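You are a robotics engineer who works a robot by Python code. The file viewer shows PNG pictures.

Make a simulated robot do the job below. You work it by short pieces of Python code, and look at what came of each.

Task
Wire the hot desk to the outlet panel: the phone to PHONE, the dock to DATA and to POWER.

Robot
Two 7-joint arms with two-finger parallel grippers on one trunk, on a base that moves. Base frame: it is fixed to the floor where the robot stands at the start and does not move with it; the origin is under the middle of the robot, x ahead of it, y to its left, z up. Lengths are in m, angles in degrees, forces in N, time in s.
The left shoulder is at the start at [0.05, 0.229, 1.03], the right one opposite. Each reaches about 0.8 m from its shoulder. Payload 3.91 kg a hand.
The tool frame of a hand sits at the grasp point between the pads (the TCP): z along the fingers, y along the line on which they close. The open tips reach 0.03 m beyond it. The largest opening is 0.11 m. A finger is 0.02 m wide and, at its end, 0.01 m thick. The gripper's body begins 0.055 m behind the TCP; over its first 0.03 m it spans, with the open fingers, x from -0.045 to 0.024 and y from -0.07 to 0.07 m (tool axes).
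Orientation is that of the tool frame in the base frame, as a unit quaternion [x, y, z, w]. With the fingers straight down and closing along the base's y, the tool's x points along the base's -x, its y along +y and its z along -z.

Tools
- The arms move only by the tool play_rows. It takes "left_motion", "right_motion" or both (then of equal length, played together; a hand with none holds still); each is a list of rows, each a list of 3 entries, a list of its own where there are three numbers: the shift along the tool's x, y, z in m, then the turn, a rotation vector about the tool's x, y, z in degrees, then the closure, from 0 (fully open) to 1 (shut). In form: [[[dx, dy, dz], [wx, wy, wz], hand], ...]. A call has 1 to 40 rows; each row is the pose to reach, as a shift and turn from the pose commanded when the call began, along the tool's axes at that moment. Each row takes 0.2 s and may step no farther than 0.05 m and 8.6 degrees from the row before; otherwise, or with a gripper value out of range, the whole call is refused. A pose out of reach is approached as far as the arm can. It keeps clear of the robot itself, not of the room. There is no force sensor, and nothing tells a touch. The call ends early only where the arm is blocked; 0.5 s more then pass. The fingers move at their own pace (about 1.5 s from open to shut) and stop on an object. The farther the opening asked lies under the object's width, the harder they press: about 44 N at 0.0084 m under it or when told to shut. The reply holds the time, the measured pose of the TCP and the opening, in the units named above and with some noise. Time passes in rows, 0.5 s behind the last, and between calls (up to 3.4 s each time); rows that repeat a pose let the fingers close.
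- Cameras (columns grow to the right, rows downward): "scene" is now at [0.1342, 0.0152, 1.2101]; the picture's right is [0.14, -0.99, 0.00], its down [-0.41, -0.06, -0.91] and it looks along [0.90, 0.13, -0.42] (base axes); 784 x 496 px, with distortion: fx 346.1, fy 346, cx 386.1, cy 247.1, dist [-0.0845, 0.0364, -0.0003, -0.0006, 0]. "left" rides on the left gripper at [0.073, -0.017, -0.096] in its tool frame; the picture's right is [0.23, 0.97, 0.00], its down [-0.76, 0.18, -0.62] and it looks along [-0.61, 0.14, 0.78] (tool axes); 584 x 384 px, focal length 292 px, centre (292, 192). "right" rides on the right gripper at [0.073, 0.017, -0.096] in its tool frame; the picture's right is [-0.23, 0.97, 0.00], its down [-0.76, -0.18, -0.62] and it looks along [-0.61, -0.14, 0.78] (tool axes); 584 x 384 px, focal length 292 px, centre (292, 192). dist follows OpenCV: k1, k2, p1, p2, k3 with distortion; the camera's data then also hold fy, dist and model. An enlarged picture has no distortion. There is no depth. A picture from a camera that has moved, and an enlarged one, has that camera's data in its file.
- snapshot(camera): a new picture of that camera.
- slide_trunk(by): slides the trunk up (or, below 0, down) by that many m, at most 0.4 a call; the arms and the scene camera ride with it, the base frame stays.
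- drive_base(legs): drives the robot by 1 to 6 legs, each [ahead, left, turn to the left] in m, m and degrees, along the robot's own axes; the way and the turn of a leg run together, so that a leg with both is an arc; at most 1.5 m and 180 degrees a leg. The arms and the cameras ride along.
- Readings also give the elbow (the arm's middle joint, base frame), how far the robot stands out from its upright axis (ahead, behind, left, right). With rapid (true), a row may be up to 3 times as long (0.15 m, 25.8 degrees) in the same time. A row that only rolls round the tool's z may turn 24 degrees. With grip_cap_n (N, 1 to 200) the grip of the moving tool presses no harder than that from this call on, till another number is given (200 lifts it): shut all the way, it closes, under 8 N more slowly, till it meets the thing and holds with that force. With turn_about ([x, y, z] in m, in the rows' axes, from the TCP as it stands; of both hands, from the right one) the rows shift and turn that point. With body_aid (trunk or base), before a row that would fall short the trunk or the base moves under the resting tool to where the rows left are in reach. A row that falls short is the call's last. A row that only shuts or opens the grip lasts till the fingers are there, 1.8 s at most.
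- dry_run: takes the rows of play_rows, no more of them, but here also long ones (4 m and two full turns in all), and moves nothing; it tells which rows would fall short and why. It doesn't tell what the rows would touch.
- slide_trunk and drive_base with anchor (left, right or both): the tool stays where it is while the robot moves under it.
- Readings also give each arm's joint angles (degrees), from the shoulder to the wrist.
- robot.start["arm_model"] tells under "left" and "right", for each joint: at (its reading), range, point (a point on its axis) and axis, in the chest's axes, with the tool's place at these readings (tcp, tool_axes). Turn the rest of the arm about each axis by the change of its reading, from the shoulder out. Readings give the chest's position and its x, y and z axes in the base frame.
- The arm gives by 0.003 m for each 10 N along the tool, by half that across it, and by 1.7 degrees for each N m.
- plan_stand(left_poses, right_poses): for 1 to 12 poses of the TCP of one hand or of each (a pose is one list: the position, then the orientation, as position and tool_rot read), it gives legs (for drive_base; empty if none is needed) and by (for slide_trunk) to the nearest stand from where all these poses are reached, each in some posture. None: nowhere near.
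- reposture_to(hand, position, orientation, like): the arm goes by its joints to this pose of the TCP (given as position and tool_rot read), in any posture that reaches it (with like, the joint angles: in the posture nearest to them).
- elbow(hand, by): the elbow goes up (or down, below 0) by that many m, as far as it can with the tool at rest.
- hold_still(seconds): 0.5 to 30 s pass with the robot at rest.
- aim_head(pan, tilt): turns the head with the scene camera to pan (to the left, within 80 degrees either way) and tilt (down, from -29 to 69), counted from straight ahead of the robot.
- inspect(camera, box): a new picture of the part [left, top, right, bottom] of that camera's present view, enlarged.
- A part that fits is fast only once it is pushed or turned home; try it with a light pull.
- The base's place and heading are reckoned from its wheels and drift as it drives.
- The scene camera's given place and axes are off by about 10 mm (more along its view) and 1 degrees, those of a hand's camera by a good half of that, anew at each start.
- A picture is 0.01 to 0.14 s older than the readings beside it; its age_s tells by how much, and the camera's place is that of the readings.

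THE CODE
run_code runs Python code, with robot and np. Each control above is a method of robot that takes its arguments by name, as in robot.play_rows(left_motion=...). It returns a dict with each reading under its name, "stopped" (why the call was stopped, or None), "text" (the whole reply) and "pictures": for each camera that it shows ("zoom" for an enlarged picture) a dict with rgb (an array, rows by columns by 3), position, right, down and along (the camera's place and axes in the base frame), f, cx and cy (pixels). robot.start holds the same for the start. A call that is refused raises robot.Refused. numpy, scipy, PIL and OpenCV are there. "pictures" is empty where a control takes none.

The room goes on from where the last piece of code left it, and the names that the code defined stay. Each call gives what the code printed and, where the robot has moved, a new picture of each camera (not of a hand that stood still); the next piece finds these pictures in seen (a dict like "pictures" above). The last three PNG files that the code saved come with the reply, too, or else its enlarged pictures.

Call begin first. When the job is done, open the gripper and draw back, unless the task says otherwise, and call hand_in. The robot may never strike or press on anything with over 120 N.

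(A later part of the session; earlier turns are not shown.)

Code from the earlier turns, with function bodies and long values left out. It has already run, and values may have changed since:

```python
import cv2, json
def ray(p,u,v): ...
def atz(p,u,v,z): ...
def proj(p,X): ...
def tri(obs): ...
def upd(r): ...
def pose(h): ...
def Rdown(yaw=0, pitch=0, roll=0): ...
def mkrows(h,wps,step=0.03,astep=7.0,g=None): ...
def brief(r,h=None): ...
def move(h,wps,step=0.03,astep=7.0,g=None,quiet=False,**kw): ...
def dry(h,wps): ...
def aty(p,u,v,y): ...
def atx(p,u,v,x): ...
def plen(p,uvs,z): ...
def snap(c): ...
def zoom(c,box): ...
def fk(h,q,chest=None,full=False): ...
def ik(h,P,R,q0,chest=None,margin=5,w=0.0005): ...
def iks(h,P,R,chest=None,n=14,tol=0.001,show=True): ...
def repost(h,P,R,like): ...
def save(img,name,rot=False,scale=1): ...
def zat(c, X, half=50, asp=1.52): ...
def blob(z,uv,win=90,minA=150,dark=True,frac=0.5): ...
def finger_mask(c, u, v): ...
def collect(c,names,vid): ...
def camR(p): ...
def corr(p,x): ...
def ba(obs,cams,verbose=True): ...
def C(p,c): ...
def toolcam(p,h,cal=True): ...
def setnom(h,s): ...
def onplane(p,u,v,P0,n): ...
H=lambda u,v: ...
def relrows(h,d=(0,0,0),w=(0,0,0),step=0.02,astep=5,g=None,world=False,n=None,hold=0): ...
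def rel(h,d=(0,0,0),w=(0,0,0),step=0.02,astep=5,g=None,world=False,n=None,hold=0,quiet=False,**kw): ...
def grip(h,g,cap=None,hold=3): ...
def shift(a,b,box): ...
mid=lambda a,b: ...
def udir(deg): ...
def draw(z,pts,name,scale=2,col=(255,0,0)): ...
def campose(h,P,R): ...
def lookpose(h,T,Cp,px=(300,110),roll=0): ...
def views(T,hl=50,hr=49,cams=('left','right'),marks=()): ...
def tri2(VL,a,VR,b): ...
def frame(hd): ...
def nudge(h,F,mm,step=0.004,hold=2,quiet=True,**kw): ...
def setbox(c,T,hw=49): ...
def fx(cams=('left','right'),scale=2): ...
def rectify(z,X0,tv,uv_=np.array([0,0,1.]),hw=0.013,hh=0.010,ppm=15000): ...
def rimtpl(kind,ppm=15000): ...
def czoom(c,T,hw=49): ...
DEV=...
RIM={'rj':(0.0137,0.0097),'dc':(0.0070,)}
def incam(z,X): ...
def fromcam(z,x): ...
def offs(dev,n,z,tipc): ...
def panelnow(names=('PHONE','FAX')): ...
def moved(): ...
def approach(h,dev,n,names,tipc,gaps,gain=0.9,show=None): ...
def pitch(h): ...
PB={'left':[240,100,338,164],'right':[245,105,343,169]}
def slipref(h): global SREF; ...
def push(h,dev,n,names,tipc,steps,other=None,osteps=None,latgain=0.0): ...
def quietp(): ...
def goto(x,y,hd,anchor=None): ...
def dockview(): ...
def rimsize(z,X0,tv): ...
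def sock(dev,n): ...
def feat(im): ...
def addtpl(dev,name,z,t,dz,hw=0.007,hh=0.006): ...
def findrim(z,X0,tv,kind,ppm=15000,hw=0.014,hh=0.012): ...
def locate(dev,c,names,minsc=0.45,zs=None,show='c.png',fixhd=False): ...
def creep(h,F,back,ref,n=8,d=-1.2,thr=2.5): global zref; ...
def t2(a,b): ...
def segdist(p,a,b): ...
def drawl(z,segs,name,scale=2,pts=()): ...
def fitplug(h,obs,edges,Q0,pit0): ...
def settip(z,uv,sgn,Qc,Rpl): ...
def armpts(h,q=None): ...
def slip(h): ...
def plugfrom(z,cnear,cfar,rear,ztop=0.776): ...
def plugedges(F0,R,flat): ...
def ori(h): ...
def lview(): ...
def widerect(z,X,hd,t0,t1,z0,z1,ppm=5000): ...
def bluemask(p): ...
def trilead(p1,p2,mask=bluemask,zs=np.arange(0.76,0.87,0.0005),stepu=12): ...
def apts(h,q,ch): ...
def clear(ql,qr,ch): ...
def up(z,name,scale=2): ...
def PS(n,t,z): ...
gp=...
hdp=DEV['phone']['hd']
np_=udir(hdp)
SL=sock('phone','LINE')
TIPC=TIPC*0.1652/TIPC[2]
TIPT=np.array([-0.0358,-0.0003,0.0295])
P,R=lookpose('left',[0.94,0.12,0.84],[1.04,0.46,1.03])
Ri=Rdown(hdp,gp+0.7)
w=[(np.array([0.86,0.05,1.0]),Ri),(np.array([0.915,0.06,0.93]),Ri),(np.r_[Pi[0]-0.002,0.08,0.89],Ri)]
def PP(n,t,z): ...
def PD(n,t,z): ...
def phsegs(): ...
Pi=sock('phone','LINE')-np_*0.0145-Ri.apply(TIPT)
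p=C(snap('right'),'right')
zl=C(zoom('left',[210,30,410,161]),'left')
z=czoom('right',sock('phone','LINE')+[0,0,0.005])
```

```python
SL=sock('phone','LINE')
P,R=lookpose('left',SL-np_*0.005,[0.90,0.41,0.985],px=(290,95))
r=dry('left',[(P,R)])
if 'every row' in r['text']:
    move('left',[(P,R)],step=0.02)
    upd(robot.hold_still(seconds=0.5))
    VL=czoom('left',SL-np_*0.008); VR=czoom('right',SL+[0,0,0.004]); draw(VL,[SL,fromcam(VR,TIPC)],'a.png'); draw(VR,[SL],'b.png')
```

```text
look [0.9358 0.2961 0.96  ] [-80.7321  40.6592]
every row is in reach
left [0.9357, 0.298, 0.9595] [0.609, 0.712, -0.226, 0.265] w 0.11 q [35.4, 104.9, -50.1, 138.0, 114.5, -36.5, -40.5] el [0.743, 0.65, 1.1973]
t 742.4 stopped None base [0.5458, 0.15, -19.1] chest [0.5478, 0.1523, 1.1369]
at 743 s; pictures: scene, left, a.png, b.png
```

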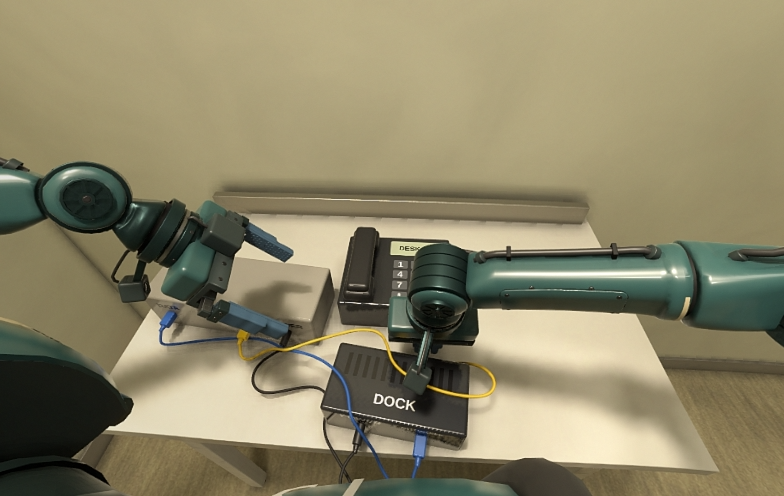

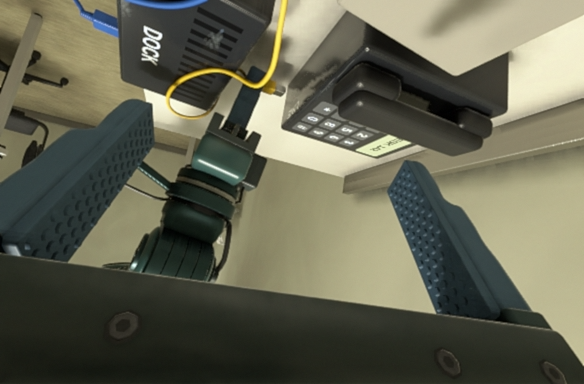

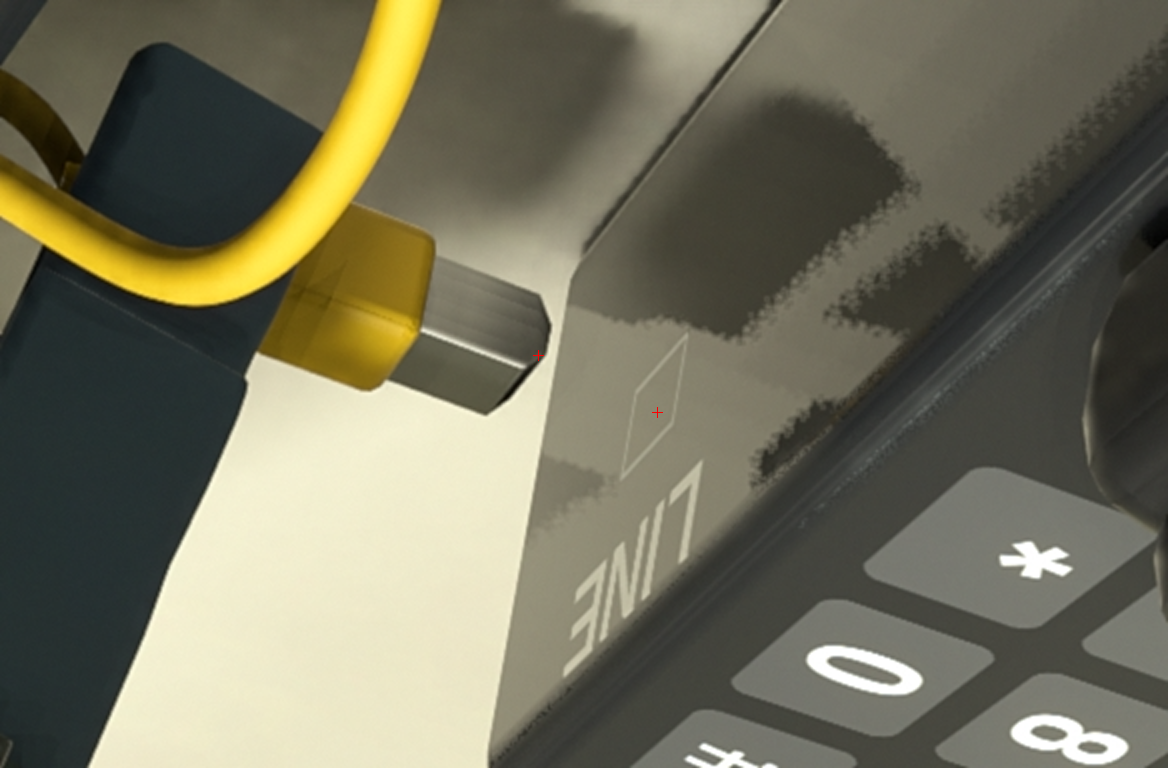

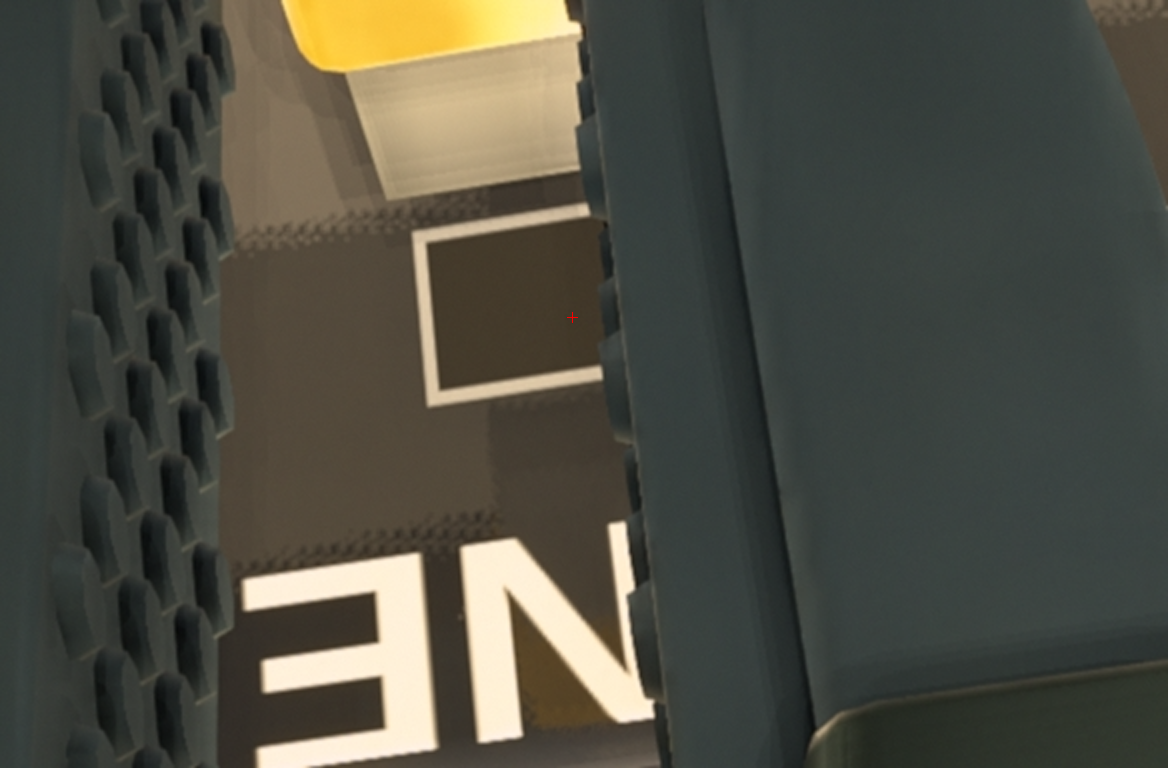

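```python
Fq=frame(hdp)
A,ra=tri2(VL,(487,414),VR,(388,199)); B,rb=tri2(VL,(622.5,477),VR,(434,399)); B2,rb2=tri2(VL,(637,392),VR,(420,237))
print(A,ra,B,rb,B2,rb2,RIM, Fq@(B-B2)*1000)
# put points on the right camera's rays
def onray(z,uv,X): o,d=ray(z,*H(*uv)); return o+d*((X-o)@d)
A=onray(VR,(388,199),A); B=onray(VR,(434,399),B); B2=onray(VR,(420,237),B2)
tip=A+Fq.T@np.array([0.002,0.006,-0.004]); Sx=(B+B2)/2+Fq.T@np.array([0,RIM['rj'][0]/2,0])
print('tip',tip,'via TIPC',fromcam(VR,TIPC),'sock',Sx,'off',Fq@(Sx-tip)*1000)
print(incam(VR,tip),TIPC)
```

```text
[0.9742 0.0834 0.8038] [0.00011921240306194726, 0.00011921240306202939] [0.9898 0.0818 0.8049] [0.00018567845071052025, 0.00018567845071048856] [0.9897 0.0818 0.7951] [0.00022166671097705563, 0.00022166671097690666] {'rj': (0.0137, 0.0097), 'dc': (0.007,)} [ 0.0455 -0.0036  9.7758]
tip [0.9764 0.0893 0.7997] via TIPC [0.977  0.0892 0.7992] sock [0.99   0.0887 0.7998] off [13.5874  0.0655  0.1588]
[0.0119 0.0096 0.1644] [0.012  0.0096 0.1652]
at 743 s; pictures: none, as the robot has not moved
```

```python
DEV['phone']['o']=Sx.copy(); TIPC=incam(VR,tip)
ims=[addtpl('phone','pC',VR,-0.0055,0.0052,hw=0.004,hh=0.0025),addtpl('phone','pN2',VR,-0.004,0.0175,hw=0.0042,hh=0.0058),addtpl('phone','pE2',VR,-0.0105,0.0175,hw=0.004,hh=0.0058)]
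save(np.hstack([cv2.copyMakeBorder(i,0,200-i.shape[0],0,10,cv2.BORDER_CONSTANT) for i in ims]),'c.png')
LN=['pC','pN2','pE2']
zs=locate('phone','right',LN,fixhd=True,show='b.png'); print(offs('phone','LINE',zs['pC'],TIPC))
RLi=Rdown(hdp-180,4)
w=[(np.array([1.02,0.34,1.0]),Rdown(-100,25)),(np.array([1.12,0.28,0.99]),Rdown(-150,8)),(PP(0.175,0.08,0.96),RLi),(PP(0.175,0.0,0.92),RLi),(PP(0.175,0.0,0.885),RLi)]
r=dry('left',w)
if 'every row' in r['text']:
    move('left',w,g=0.55,astep=8)
    upd(robot.hold_still(seconds=0.5))
    p=C(snap('left'),'left')
    segs=[(PP(0.15,-0.0436,0.83),PP(0.15,0.14,0.83)),(PP(0.15,-0.0436,0.763),PP(0.15,0.14,0.763)),(PP(0.15,0,0.763),PP(0.15,0,0.83))]
    drawl(p,segs,'a.png')
```

```text
phone [0.9897 0.0888 0.8   ] -2.75 [('pC', 0.99), ('pN2', 0.94), ('pE2', 0.99)] res [ 0.1 -0.1 -0.3  0.   0.2  0.1]
[13.3241  0.1151  0.3244]
every row is in reach
left [1.1657, 0.0787, 0.8861] [0.999, -0.023, -0.037, 0.001] w 0.0494 q [77.1, 11.6, -73.9, 43.9, 74.7, -92.6, -133.0] el [0.9703, 0.2968, 1.0812]
t 747.5 stopped None base [0.5458, 0.15, -19.1] chest [0.5488, 0.152, 1.1452]
at 748 s; pictures: scene, left, c.png, b.png, a.png
```

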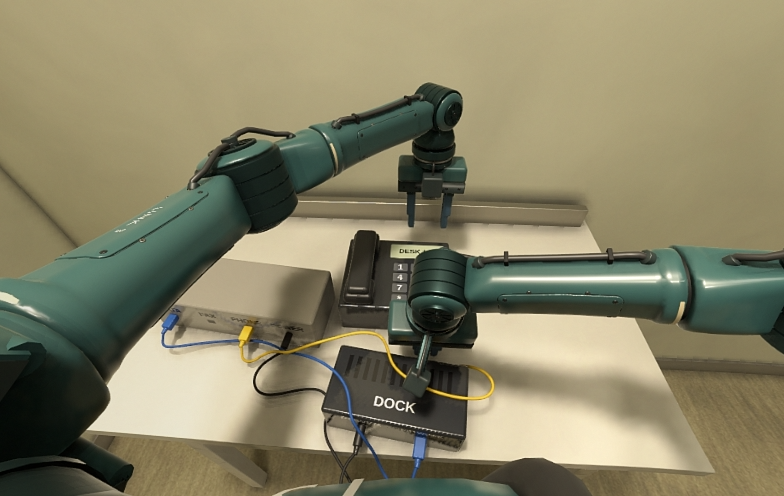

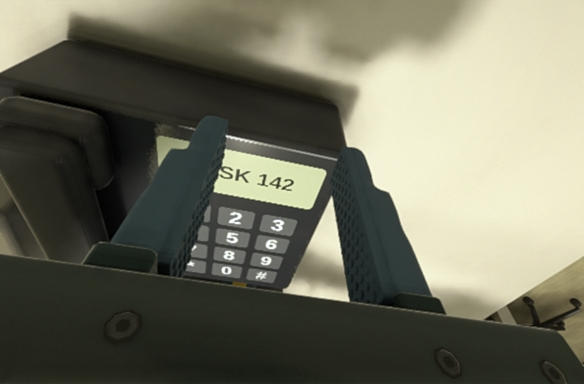

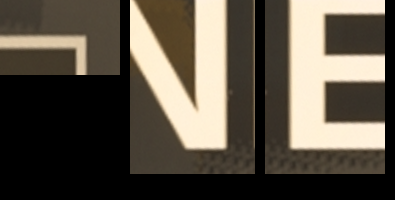

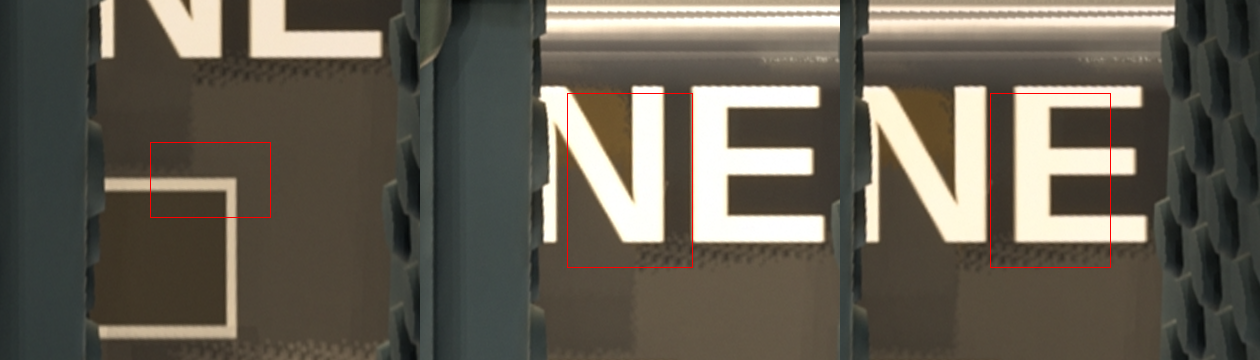

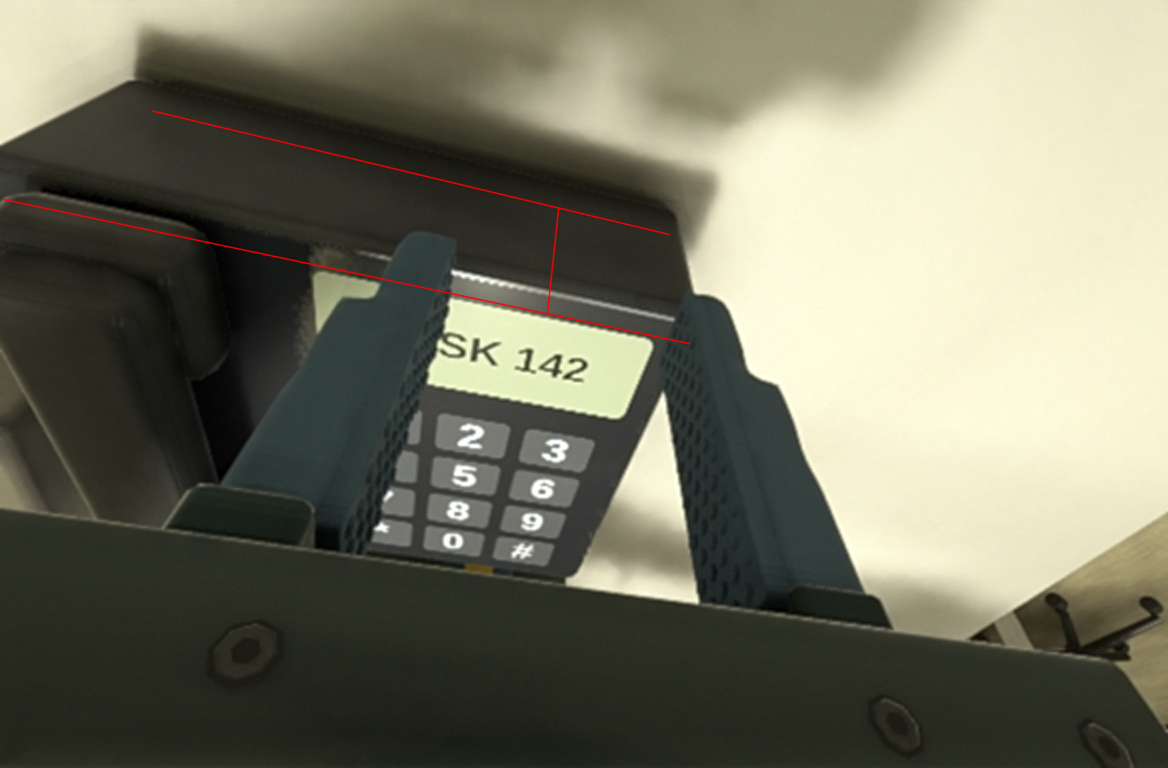

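```python
SL=sock('phone','LINE')
for uv,zz in (((560,180),0.764),((300,118),0.764),((560,288),0.829),((673,212),0.765),((228,352),0.838),((160,300),0.875),((30,255),0.875)):
    print(uv,(Fq@(atz(p,*H(*uv),zz)-SL)*1000).round(1))
move('left',[(PP(0.182,-0.002,0.87),RLi)],g=0.63,step=0.01)
upd(robot.hold_still(seconds=0.5))
p=C(snap('left'),'left')
segs=[(PP(0.161,-0.0436,0.83),PP(0.161,0.14,0.83)),(PP(0.161,-0.0436,0.763),PP(0.161,0.14,0.763)),(PP(0.161,0,0.763),PP(0.161,0,0.83))]
drawl(p,segs,'a.png'); print(dry('left',[(PP(0.18,-0.002,0.827),RLi)]))
```

```text
(560, 180) [160.9   1.7 -36. ]
(300, 118) [160.2  91.1 -36. ]
(560, 288) [158.7  -1.9  29. ]
(673, 212) [159.8 -41.5 -35. ]
(228, 352) [118.8  87.9  38. ]
(160, 300) [166.8  76.7  75. ]
(30, 255) [171.5  97.6  75. ]
left [1.1712, 0.0768, 0.8688] [0.999, -0.023, -0.035, -0.003] w 0.0402 q [76.5, 9.0, -74.3, 38.5, 73.8, -90.9, -135.6] el [0.9685, 0.2842, 1.0796]
t 748.7 stopped None base [0.5458, 0.15, -19.1] chest [0.549, 0.1518, 1.1452]
every row is in reach
{'stopped': None, 'text': 'every row is in reach', 'every row is in reach': '', 'pictures': {}}
at 749 s; pictures: scene, left, a.png
```

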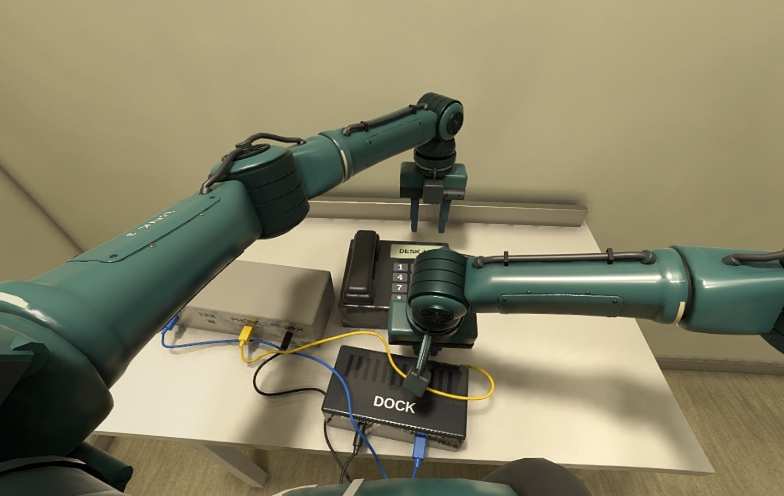

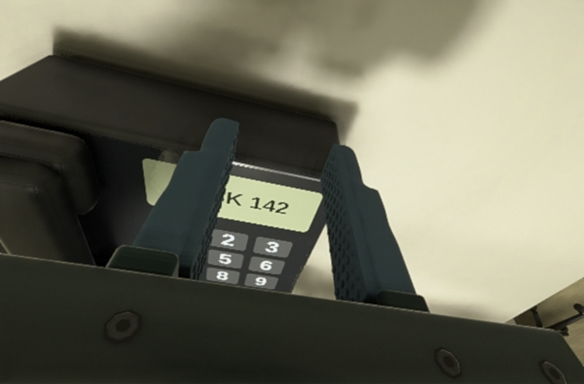

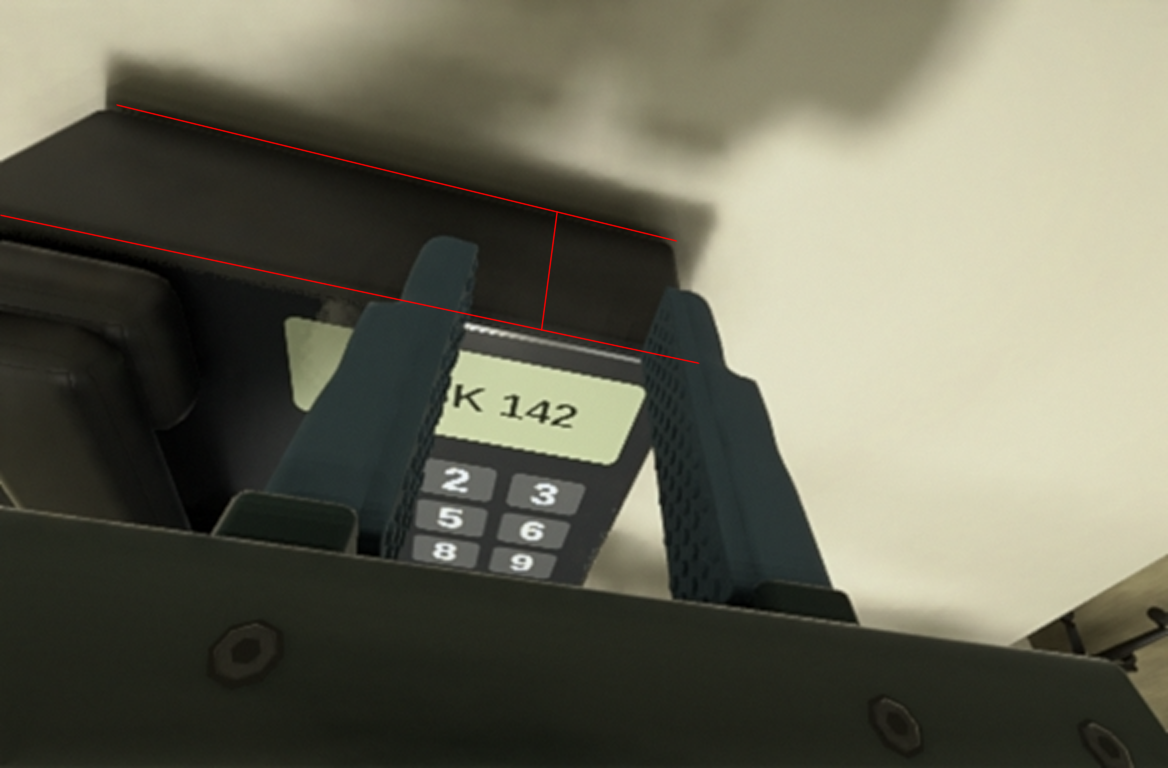

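```python
move('left',[(PP(0.179,-0.001,0.825),RLi)],step=0.008)
back=sock('phone','LINE')+np_*0.16
creep('left',Fq,back,sock('phone','pN2'),n=10)
zs=locate('phone','right',LN,fixhd=True,show='b.png'); print(offs('phone','LINE',zs['pC'],TIPC))
```

```text
left [1.1668, 0.0793, 0.825] [0.999, -0.027, -0.035, -0.004] w 0.0402 q [72.5, 7.8, -74.7, 35.4, 72.1, -86.4, -137.8] el [0.9558, 0.2786, 1.0583]
t 750.7 stopped None base [0.5458, 0.15, -19.1] chest [0.549, 0.152, 1.1452]
0 [17.   0.3 24.4] 4.02 [ 0.09 -0.02]
1 [15.5 -0.5 25. ] 4.02 [ 0.1  -0.06]
2 [14.6 -0.8 24.9] 4.02 [ 0.14 -0.08]
3 [11.6 -0.5 25.9] 4.02 [ 0.18 -0.11]
4 [11.4 -0.3 25.8] 3.91 [-0.08 -0.4 ]
5 [12.3  0.3 25.2] 3.91 [ 0.75 -2.97]
phone [0.9892 0.089  0.8001] -2.75 [('pC', 0.99), ('pN2', 0.95), ('pE2', 0.99)] res [ 0.1 -0.1 -0.2 -0.1  0.2  0.2]
[12.604   0.3623  0.403 ]
at 756 s; pictures: scene, left, b.png
```

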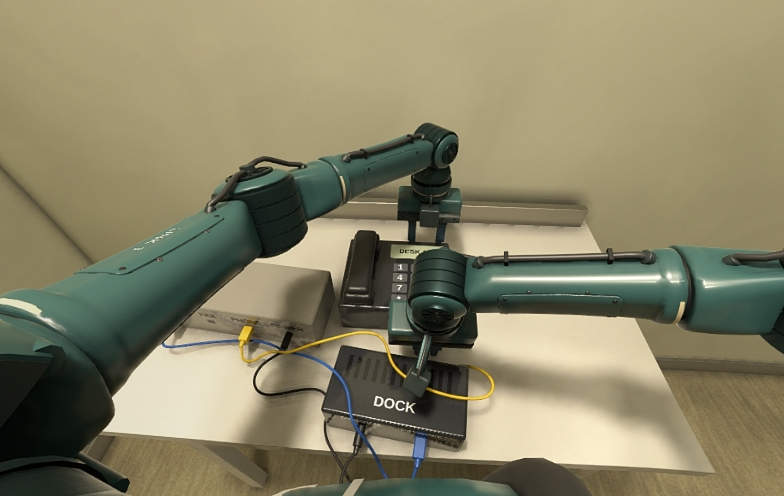

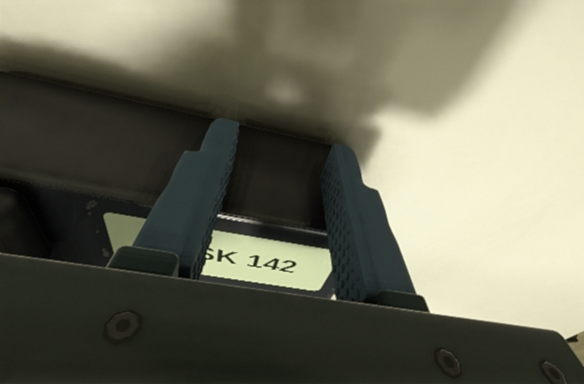

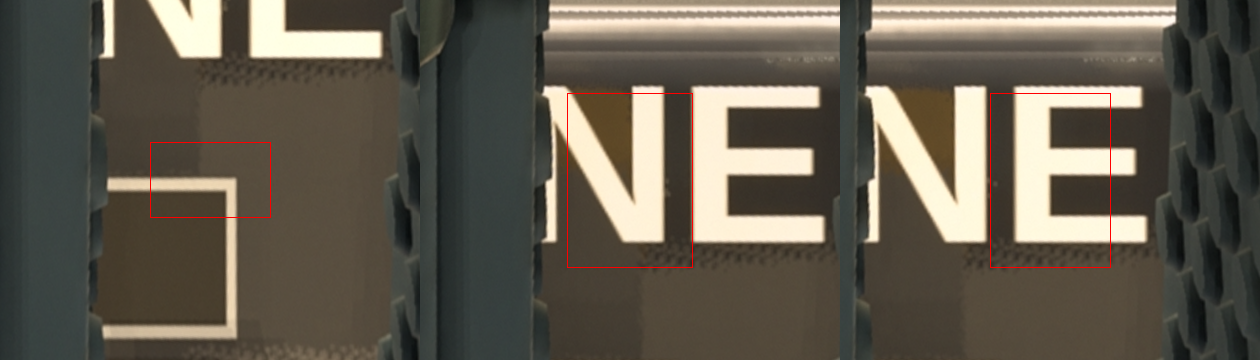

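```python
def locph(show=None,names=None):
    return locate('phone','right',names or LN,fixhd=True,show=show)
for gpp in (7,4,2):
    zs=locph(); o=offs('phone','LINE',zs['pN2'],TIPC); print('  off',o)
    nudge('right',Fq,[o[0]-gpp,o[1]*0.8,o[2]*0.8],step=0.0015)
zs=locph('b.png'); o=offs('phone','LINE',zs['pN2'],TIPC); print('  off',o)
z=czoom('right',sock('phone','LINE')+[0,0,0.004]); up(z,'a.png')
```

```text
phone [0.9892 0.089  0.8001] -2.75 [('pC', 0.99), ('pN2', 0.95), ('pE2', 0.99)] res [ 0.1 -0.1 -0.2 -0.1  0.1  0.2]
  off [12.5886  0.3636  0.4084]
phone [0.9884 0.089  0.8025] -2.75 [('pC', 0.98), ('pN2', 0.95), ('pE2', 0.98)] res [ 0.3 -0.1 -0.4  0.   0.1  0.1]
  off [ 6.9477  0.6596 -0.1735]
phone [0.9889 0.0902 0.8016] -2.75 [('pC', 0.98), ('pN2', 0.94), ('pE2', 0.97)] res [ 0.1 -0.2 -0.3 -0.3  0.3  0.5]
  off [ 3.4861 -0.4761  0.3428]
phone [0.9884 0.0904 0.8015] -2.75 [('pC', 0.95), ('pN2', 0.94), ('pE2', 0.96)] res [-0.  -0.1 -0.3 -0.3  0.3  0.4]
  off [2.2427 0.4472 0.6058]
at 759 s; pictures: scene, right, b.png, a.png
```

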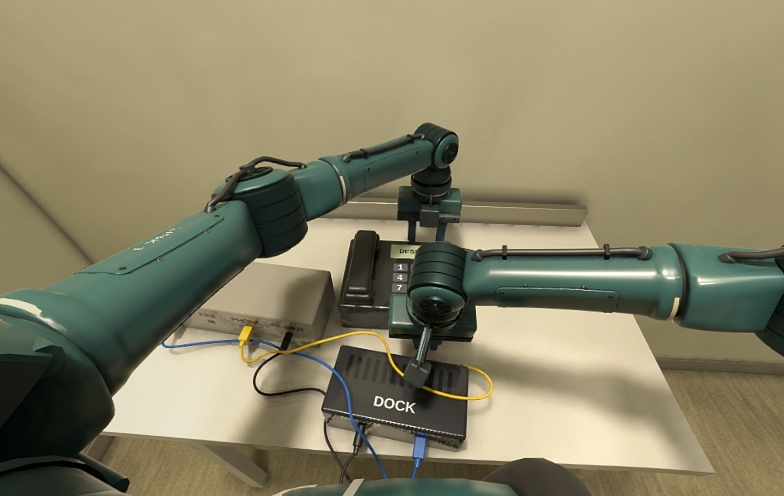

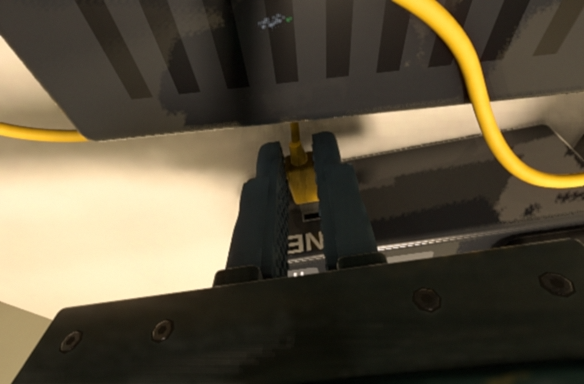

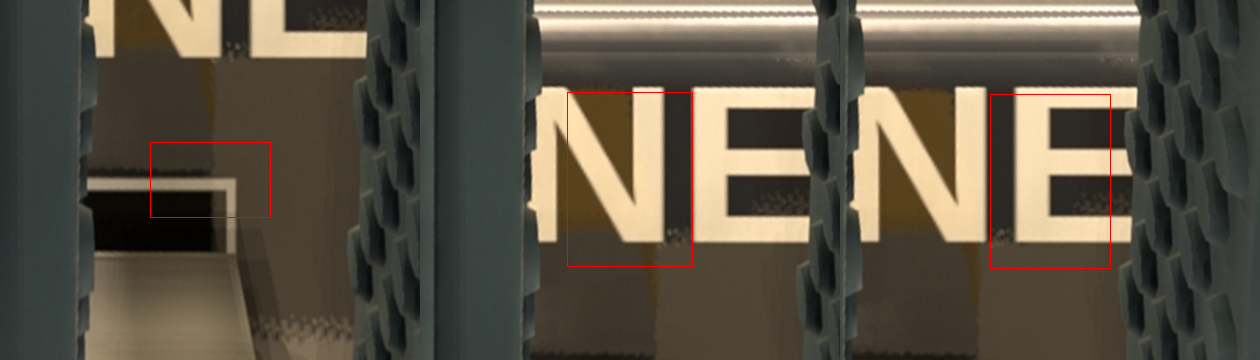

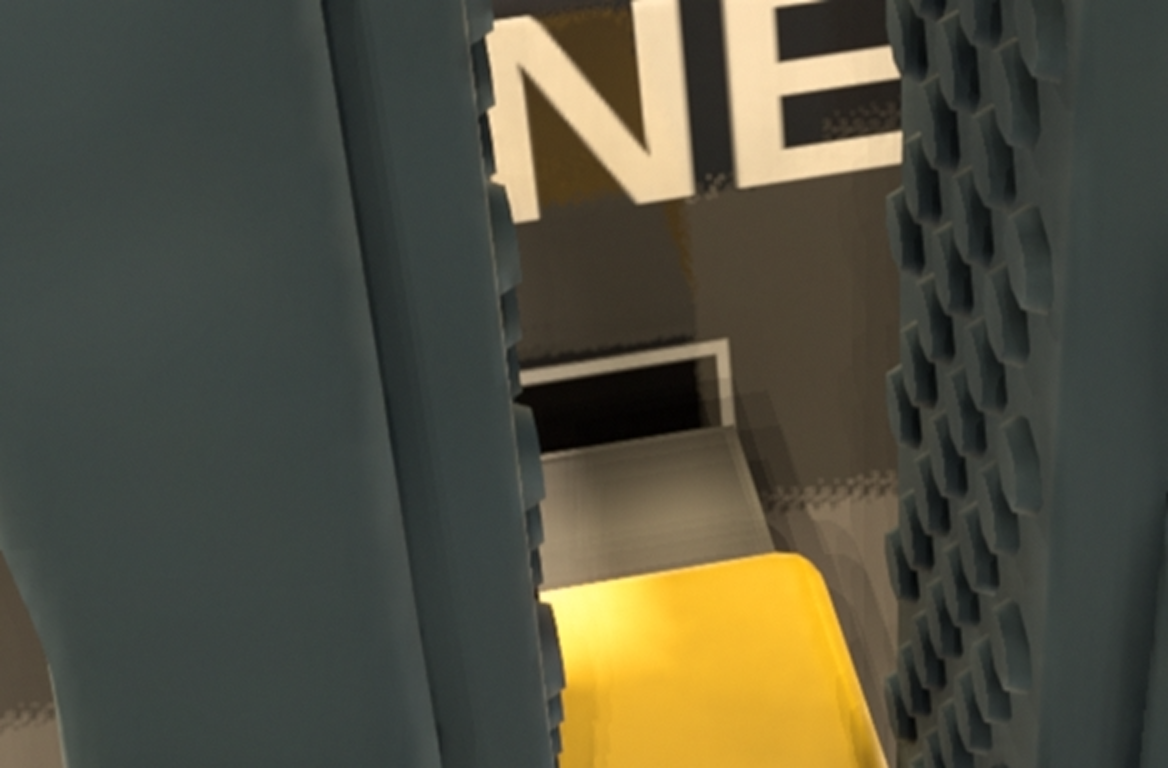

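```python
def lineoff(zoff=0.0):
    D=DEV['phone']; z=czoom('right',sock('phone','pN2')-[0,0,0.004]); tv=udir(D['hd']+90)
    X,sc,vis=findrim(z,sock('phone','pN2'),tv,'pN2'); tipw=fromcam(z,TIPC)
    o=z['position']; d=X-o; t,_,dz=D['s']['pN2']
    Y=o+d*((tipw[2]+zoff/1000+dz-o[2])/d[2]); D['o']=Y-tv*t-[0,0,dz]
    return Fq@(D['o']-tipw)*1000,sc,z
def pushL(steps,osteps=None):
    for i,s in enumerate(steps):
        s=np.array([s,0,0.]) if np.isscalar(s) else np.array(s,float)
        if osteps is not None and osteps[i]!=0:
            nn=max(1,int(np.ceil(max(abs(s[0]),abs(osteps[i])))))
            r=upd(robot.play_rows(right_motion=relrows('right',Fq.T@s/1000,world=True,n=nn,hold=2),left_motion=relrows('left',Fq.T@np.array([-osteps[i],0,0])/1000,world=True,n=nn,hold=2)))
        else: r=nudge('right',Fq,s,step=0.001)
        o,sc,z=lineoff()
        print(s,'off',o.round(2),'sc %.2f'%sc,'sock',(Fq@sock('phone','LINE')*1000).round(1),'pitch %.2f'%pitch('right'),'slip',slip('right'),'left',(Fq@pose('left')[0]*1000).round(1),'%.2f'%pitch('left'),r['stopped'] or '')
    up(z,'a.png')
slipref('right')
pushL([[2,0.3,0.4],2,2,2],[0,0,0.5,1])
```

```text
[2.  0.3 0.4] off [-0.08 -0.62  0.  ] sc 0.94 sock [981.7 137.3 801.7] pitch 11.02 slip [0.02 0.  ] left [1156.5  136.4  825.2] 3.91 
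[2. 0. 0.] off [-2.68  0.86  0.  ] sc 0.91 sock [982.3 136.9 801.5] pitch 10.80 slip [-0.03  0.14] left [1156.5  136.4  825.2] 3.91 
[2. 0. 0.] off [-3.56  0.17  0.  ] sc 0.92 sock [983.2 137.4 801.3] pitch 10.80 slip [0.09 0.77] left [1156.2  136.3  825.5] 3.79 
[2. 0. 0.] off [-5.77  0.1   0.  ] sc 0.93 sock [983.2 137.6 800.5] pitch 10.80 slip [0.08 0.96] left [1155.4  135.6  825.5] 3.56
at 763 s; pictures: scene, right, a.png
```

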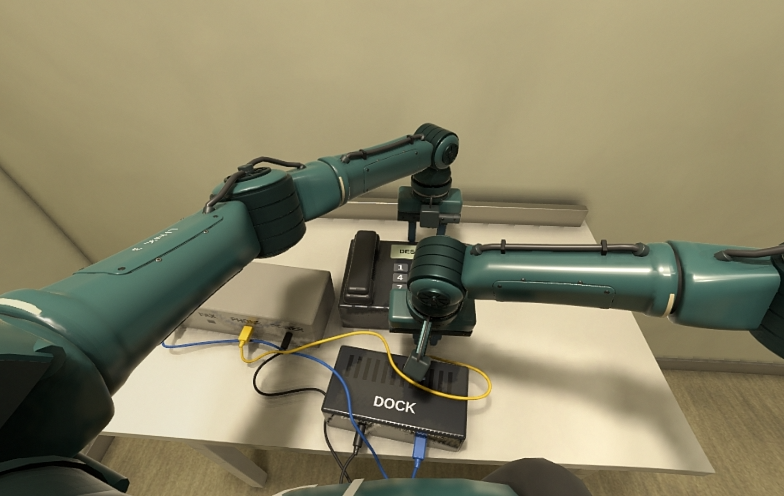

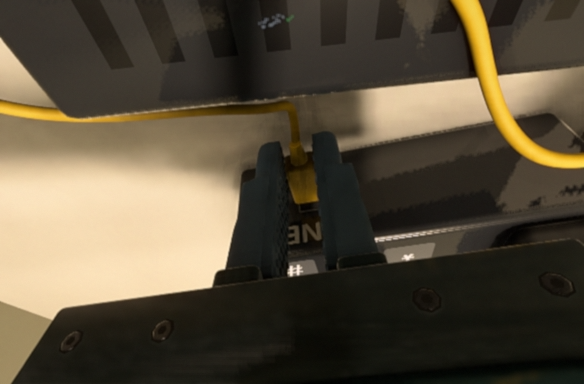

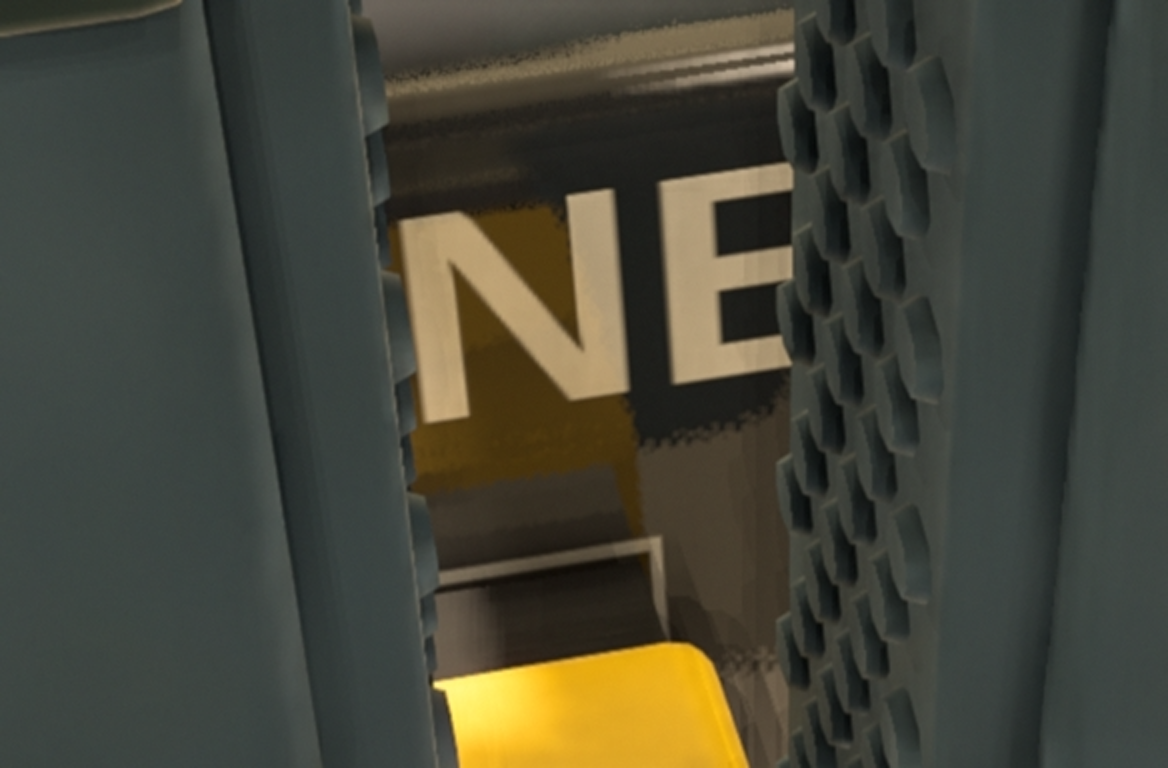

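```python
pushL([2,2,2,2],[1,1,1,1])
```

```text
[2. 0. 0.] off [-7.31  0.12  0.  ] sc 0.94 sock [982.7 135.3 801.2] pitch 10.80 slip [0.09 0.99] left [1155.7  137.1  825.9] 3.56 
[2. 0. 0.] off [-8.14  0.09  0.  ] sc 0.93 sock [982.6 137.9 801.6] pitch 10.57 slip [0.07 1.03] left [1155.5  137.4  826.4] 3.56 
[2. 0. 0.] off [-8.37  0.04  0.  ] sc 0.93 sock [982.6 137.9 801.6] pitch 10.57 slip [0.09 1.08] left [1155.4  137.4  826.1] 3.21 
[2. 0. 0.] off [-9.18 -0.11  0.  ] sc 0.92 sock [982.6 137.5 800.5] pitch 10.10 slip [0.09 1.13] left [1155.3  137.3  826.2] 2.99
at 766 s; pictures: scene, right, a.png
```

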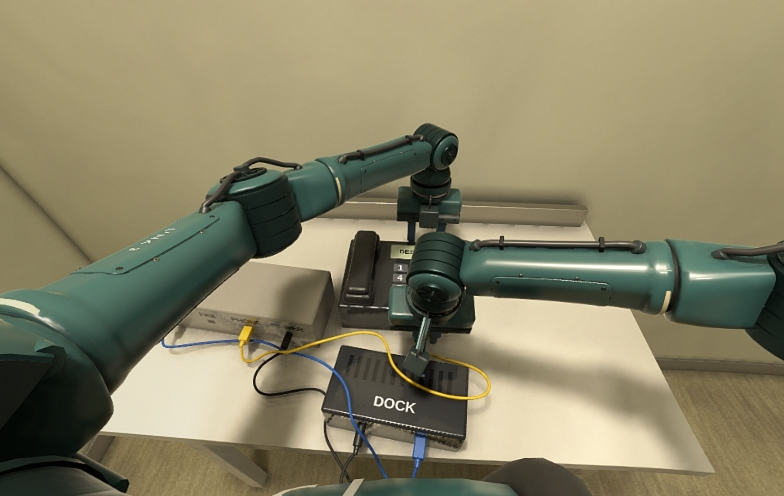

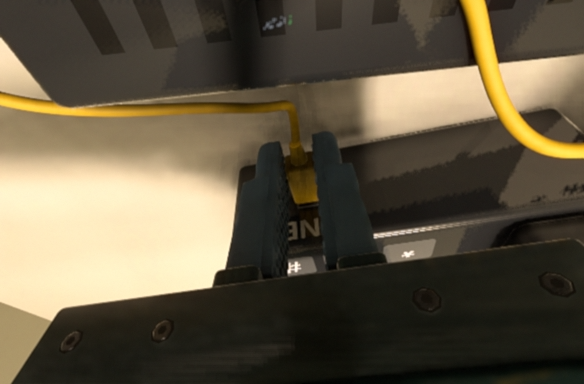

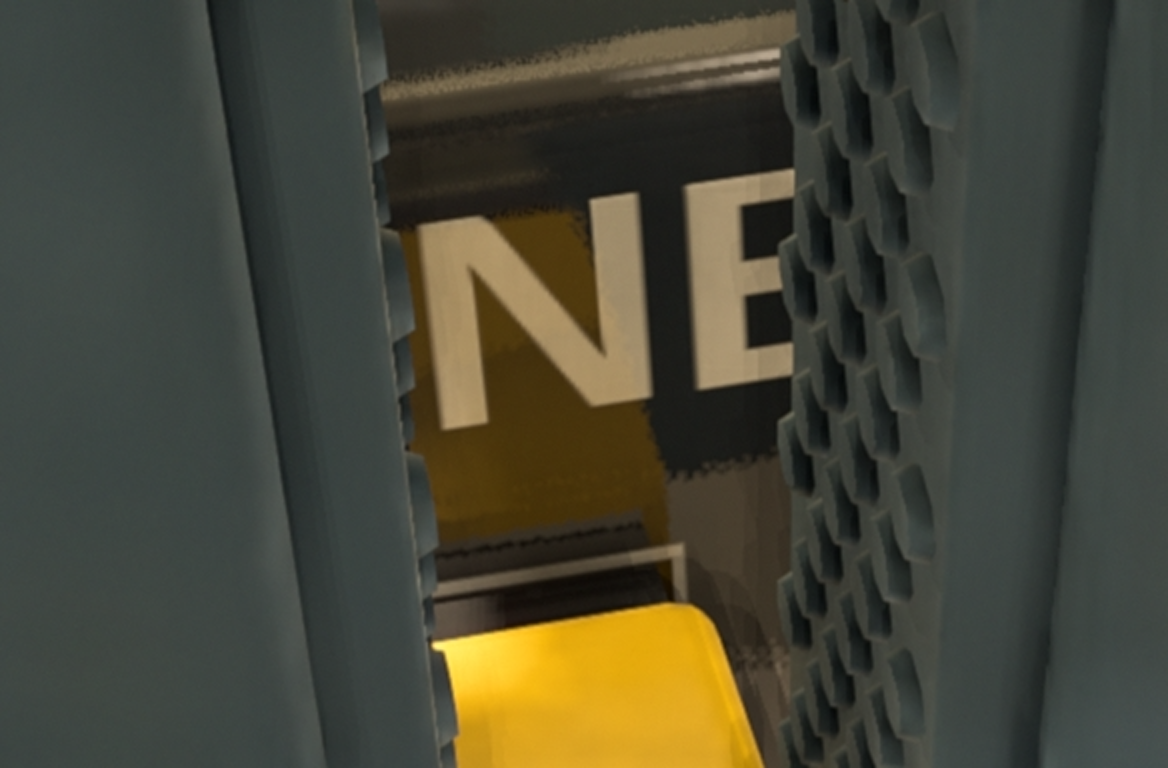

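```python
pushL([1.5,1.5,1.5],[0.7,0.7,0.5])
```

```text
[1.5 0.  0. ] off [-13.28  -0.19   0.  ] sc 0.92 sock [981.6 137.5 802.3] pitch 10.44 slip [0.32 2.18] left [1153.6  137.   825.9] 2.99 
[1.5 0.  0. ] off [-13.44  -0.18   0.  ] sc 0.90 sock [982.3 136.7 802.1] pitch 10.33 slip [ -5.9  -13.49] left [1153.5  137.   826. ] 2.99 
[1.5 0.  0. ] off [-13.48  -0.18   0.  ] sc 0.92 sock [981.1 136.1 800.7] pitch 9.88 slip [ -5.84 -12.82] left [1153.6  136.9  826.1] 2.87
at 769 s; pictures: scene, right, a.png
```

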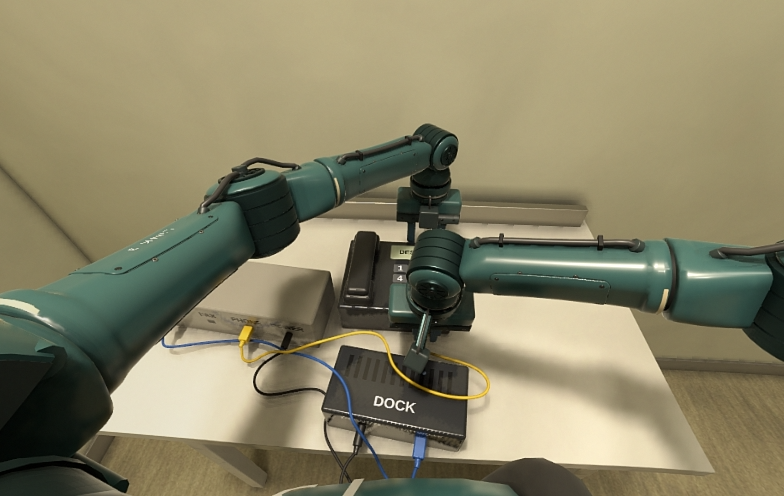

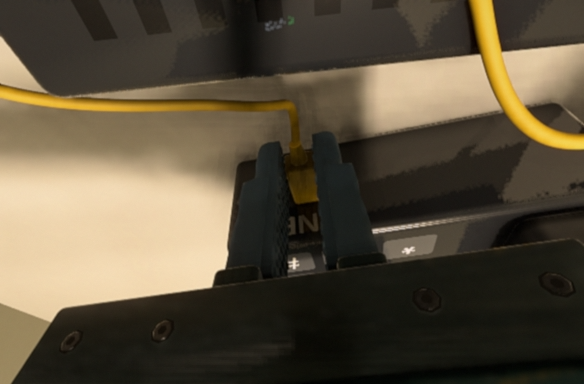

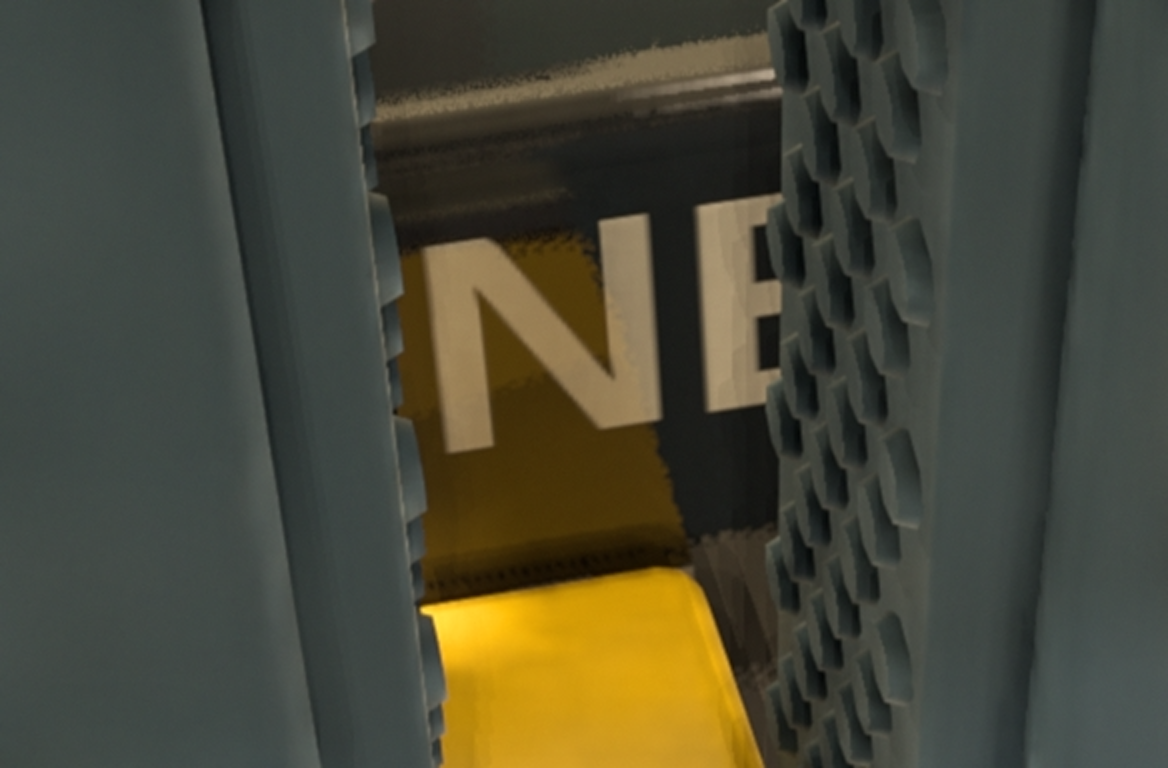

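```python
zn=zoom('right',PB['right']); save(np.hstack([SREF['rgb'],zn['rgb']]),'b.png')
pushL([-3,-3,-1],[-4,-5,-5])
pushL([-2,-2,-1.5])
```

```text
[-3.  0.  0.] off [-13.48  -0.2    0.  ] sc 0.90 sock [981.2 137.1 801.1] pitch 10.33 slip [0.63 3.11] left [1153.6  136.3  824.8] 3.34 
[-3.  0.  0.] off [-13.54  -0.21   0.  ] sc 0.90 sock [982.2 136.8 801.4] pitch 10.91 slip [-24.05   3.97] left [1157.   137.   824.7] 4.02 
[-1.  0.  0.] off [-13.67  -0.17   0.  ] sc 0.90 sock [982.2 137.1 801.2] pitch 11.02 slip [0.76 3.1 ] left [1161.5  136.1  824.5] 4.02 
[-2.  0.  0.] off [-13.73  -0.1    0.  ] sc 0.93 sock [979.9 137.4 802. ] pitch 11.02 slip [0.76 2.88] left [1161.5  136.2  824.4] 4.02 
[-2.  0.  0.] off [-13.58  -0.07   0.  ] sc 0.92 sock [978.6 136.  802.3] pitch 11.02 slip [ -6.88 -15.86] left [1161.5  136.2  824.4] 4.02 
[-1.5  0.   0. ] off [-13.55  -0.05   0.  ] sc 0.91 sock [976.6 138.5 800.5] pitch 10.80 slip [ -6.07 -13.95] left [1161.5  136.2  824.4] 4.02
at 776 s; pictures: scene, right, left, b.png, a.png
```

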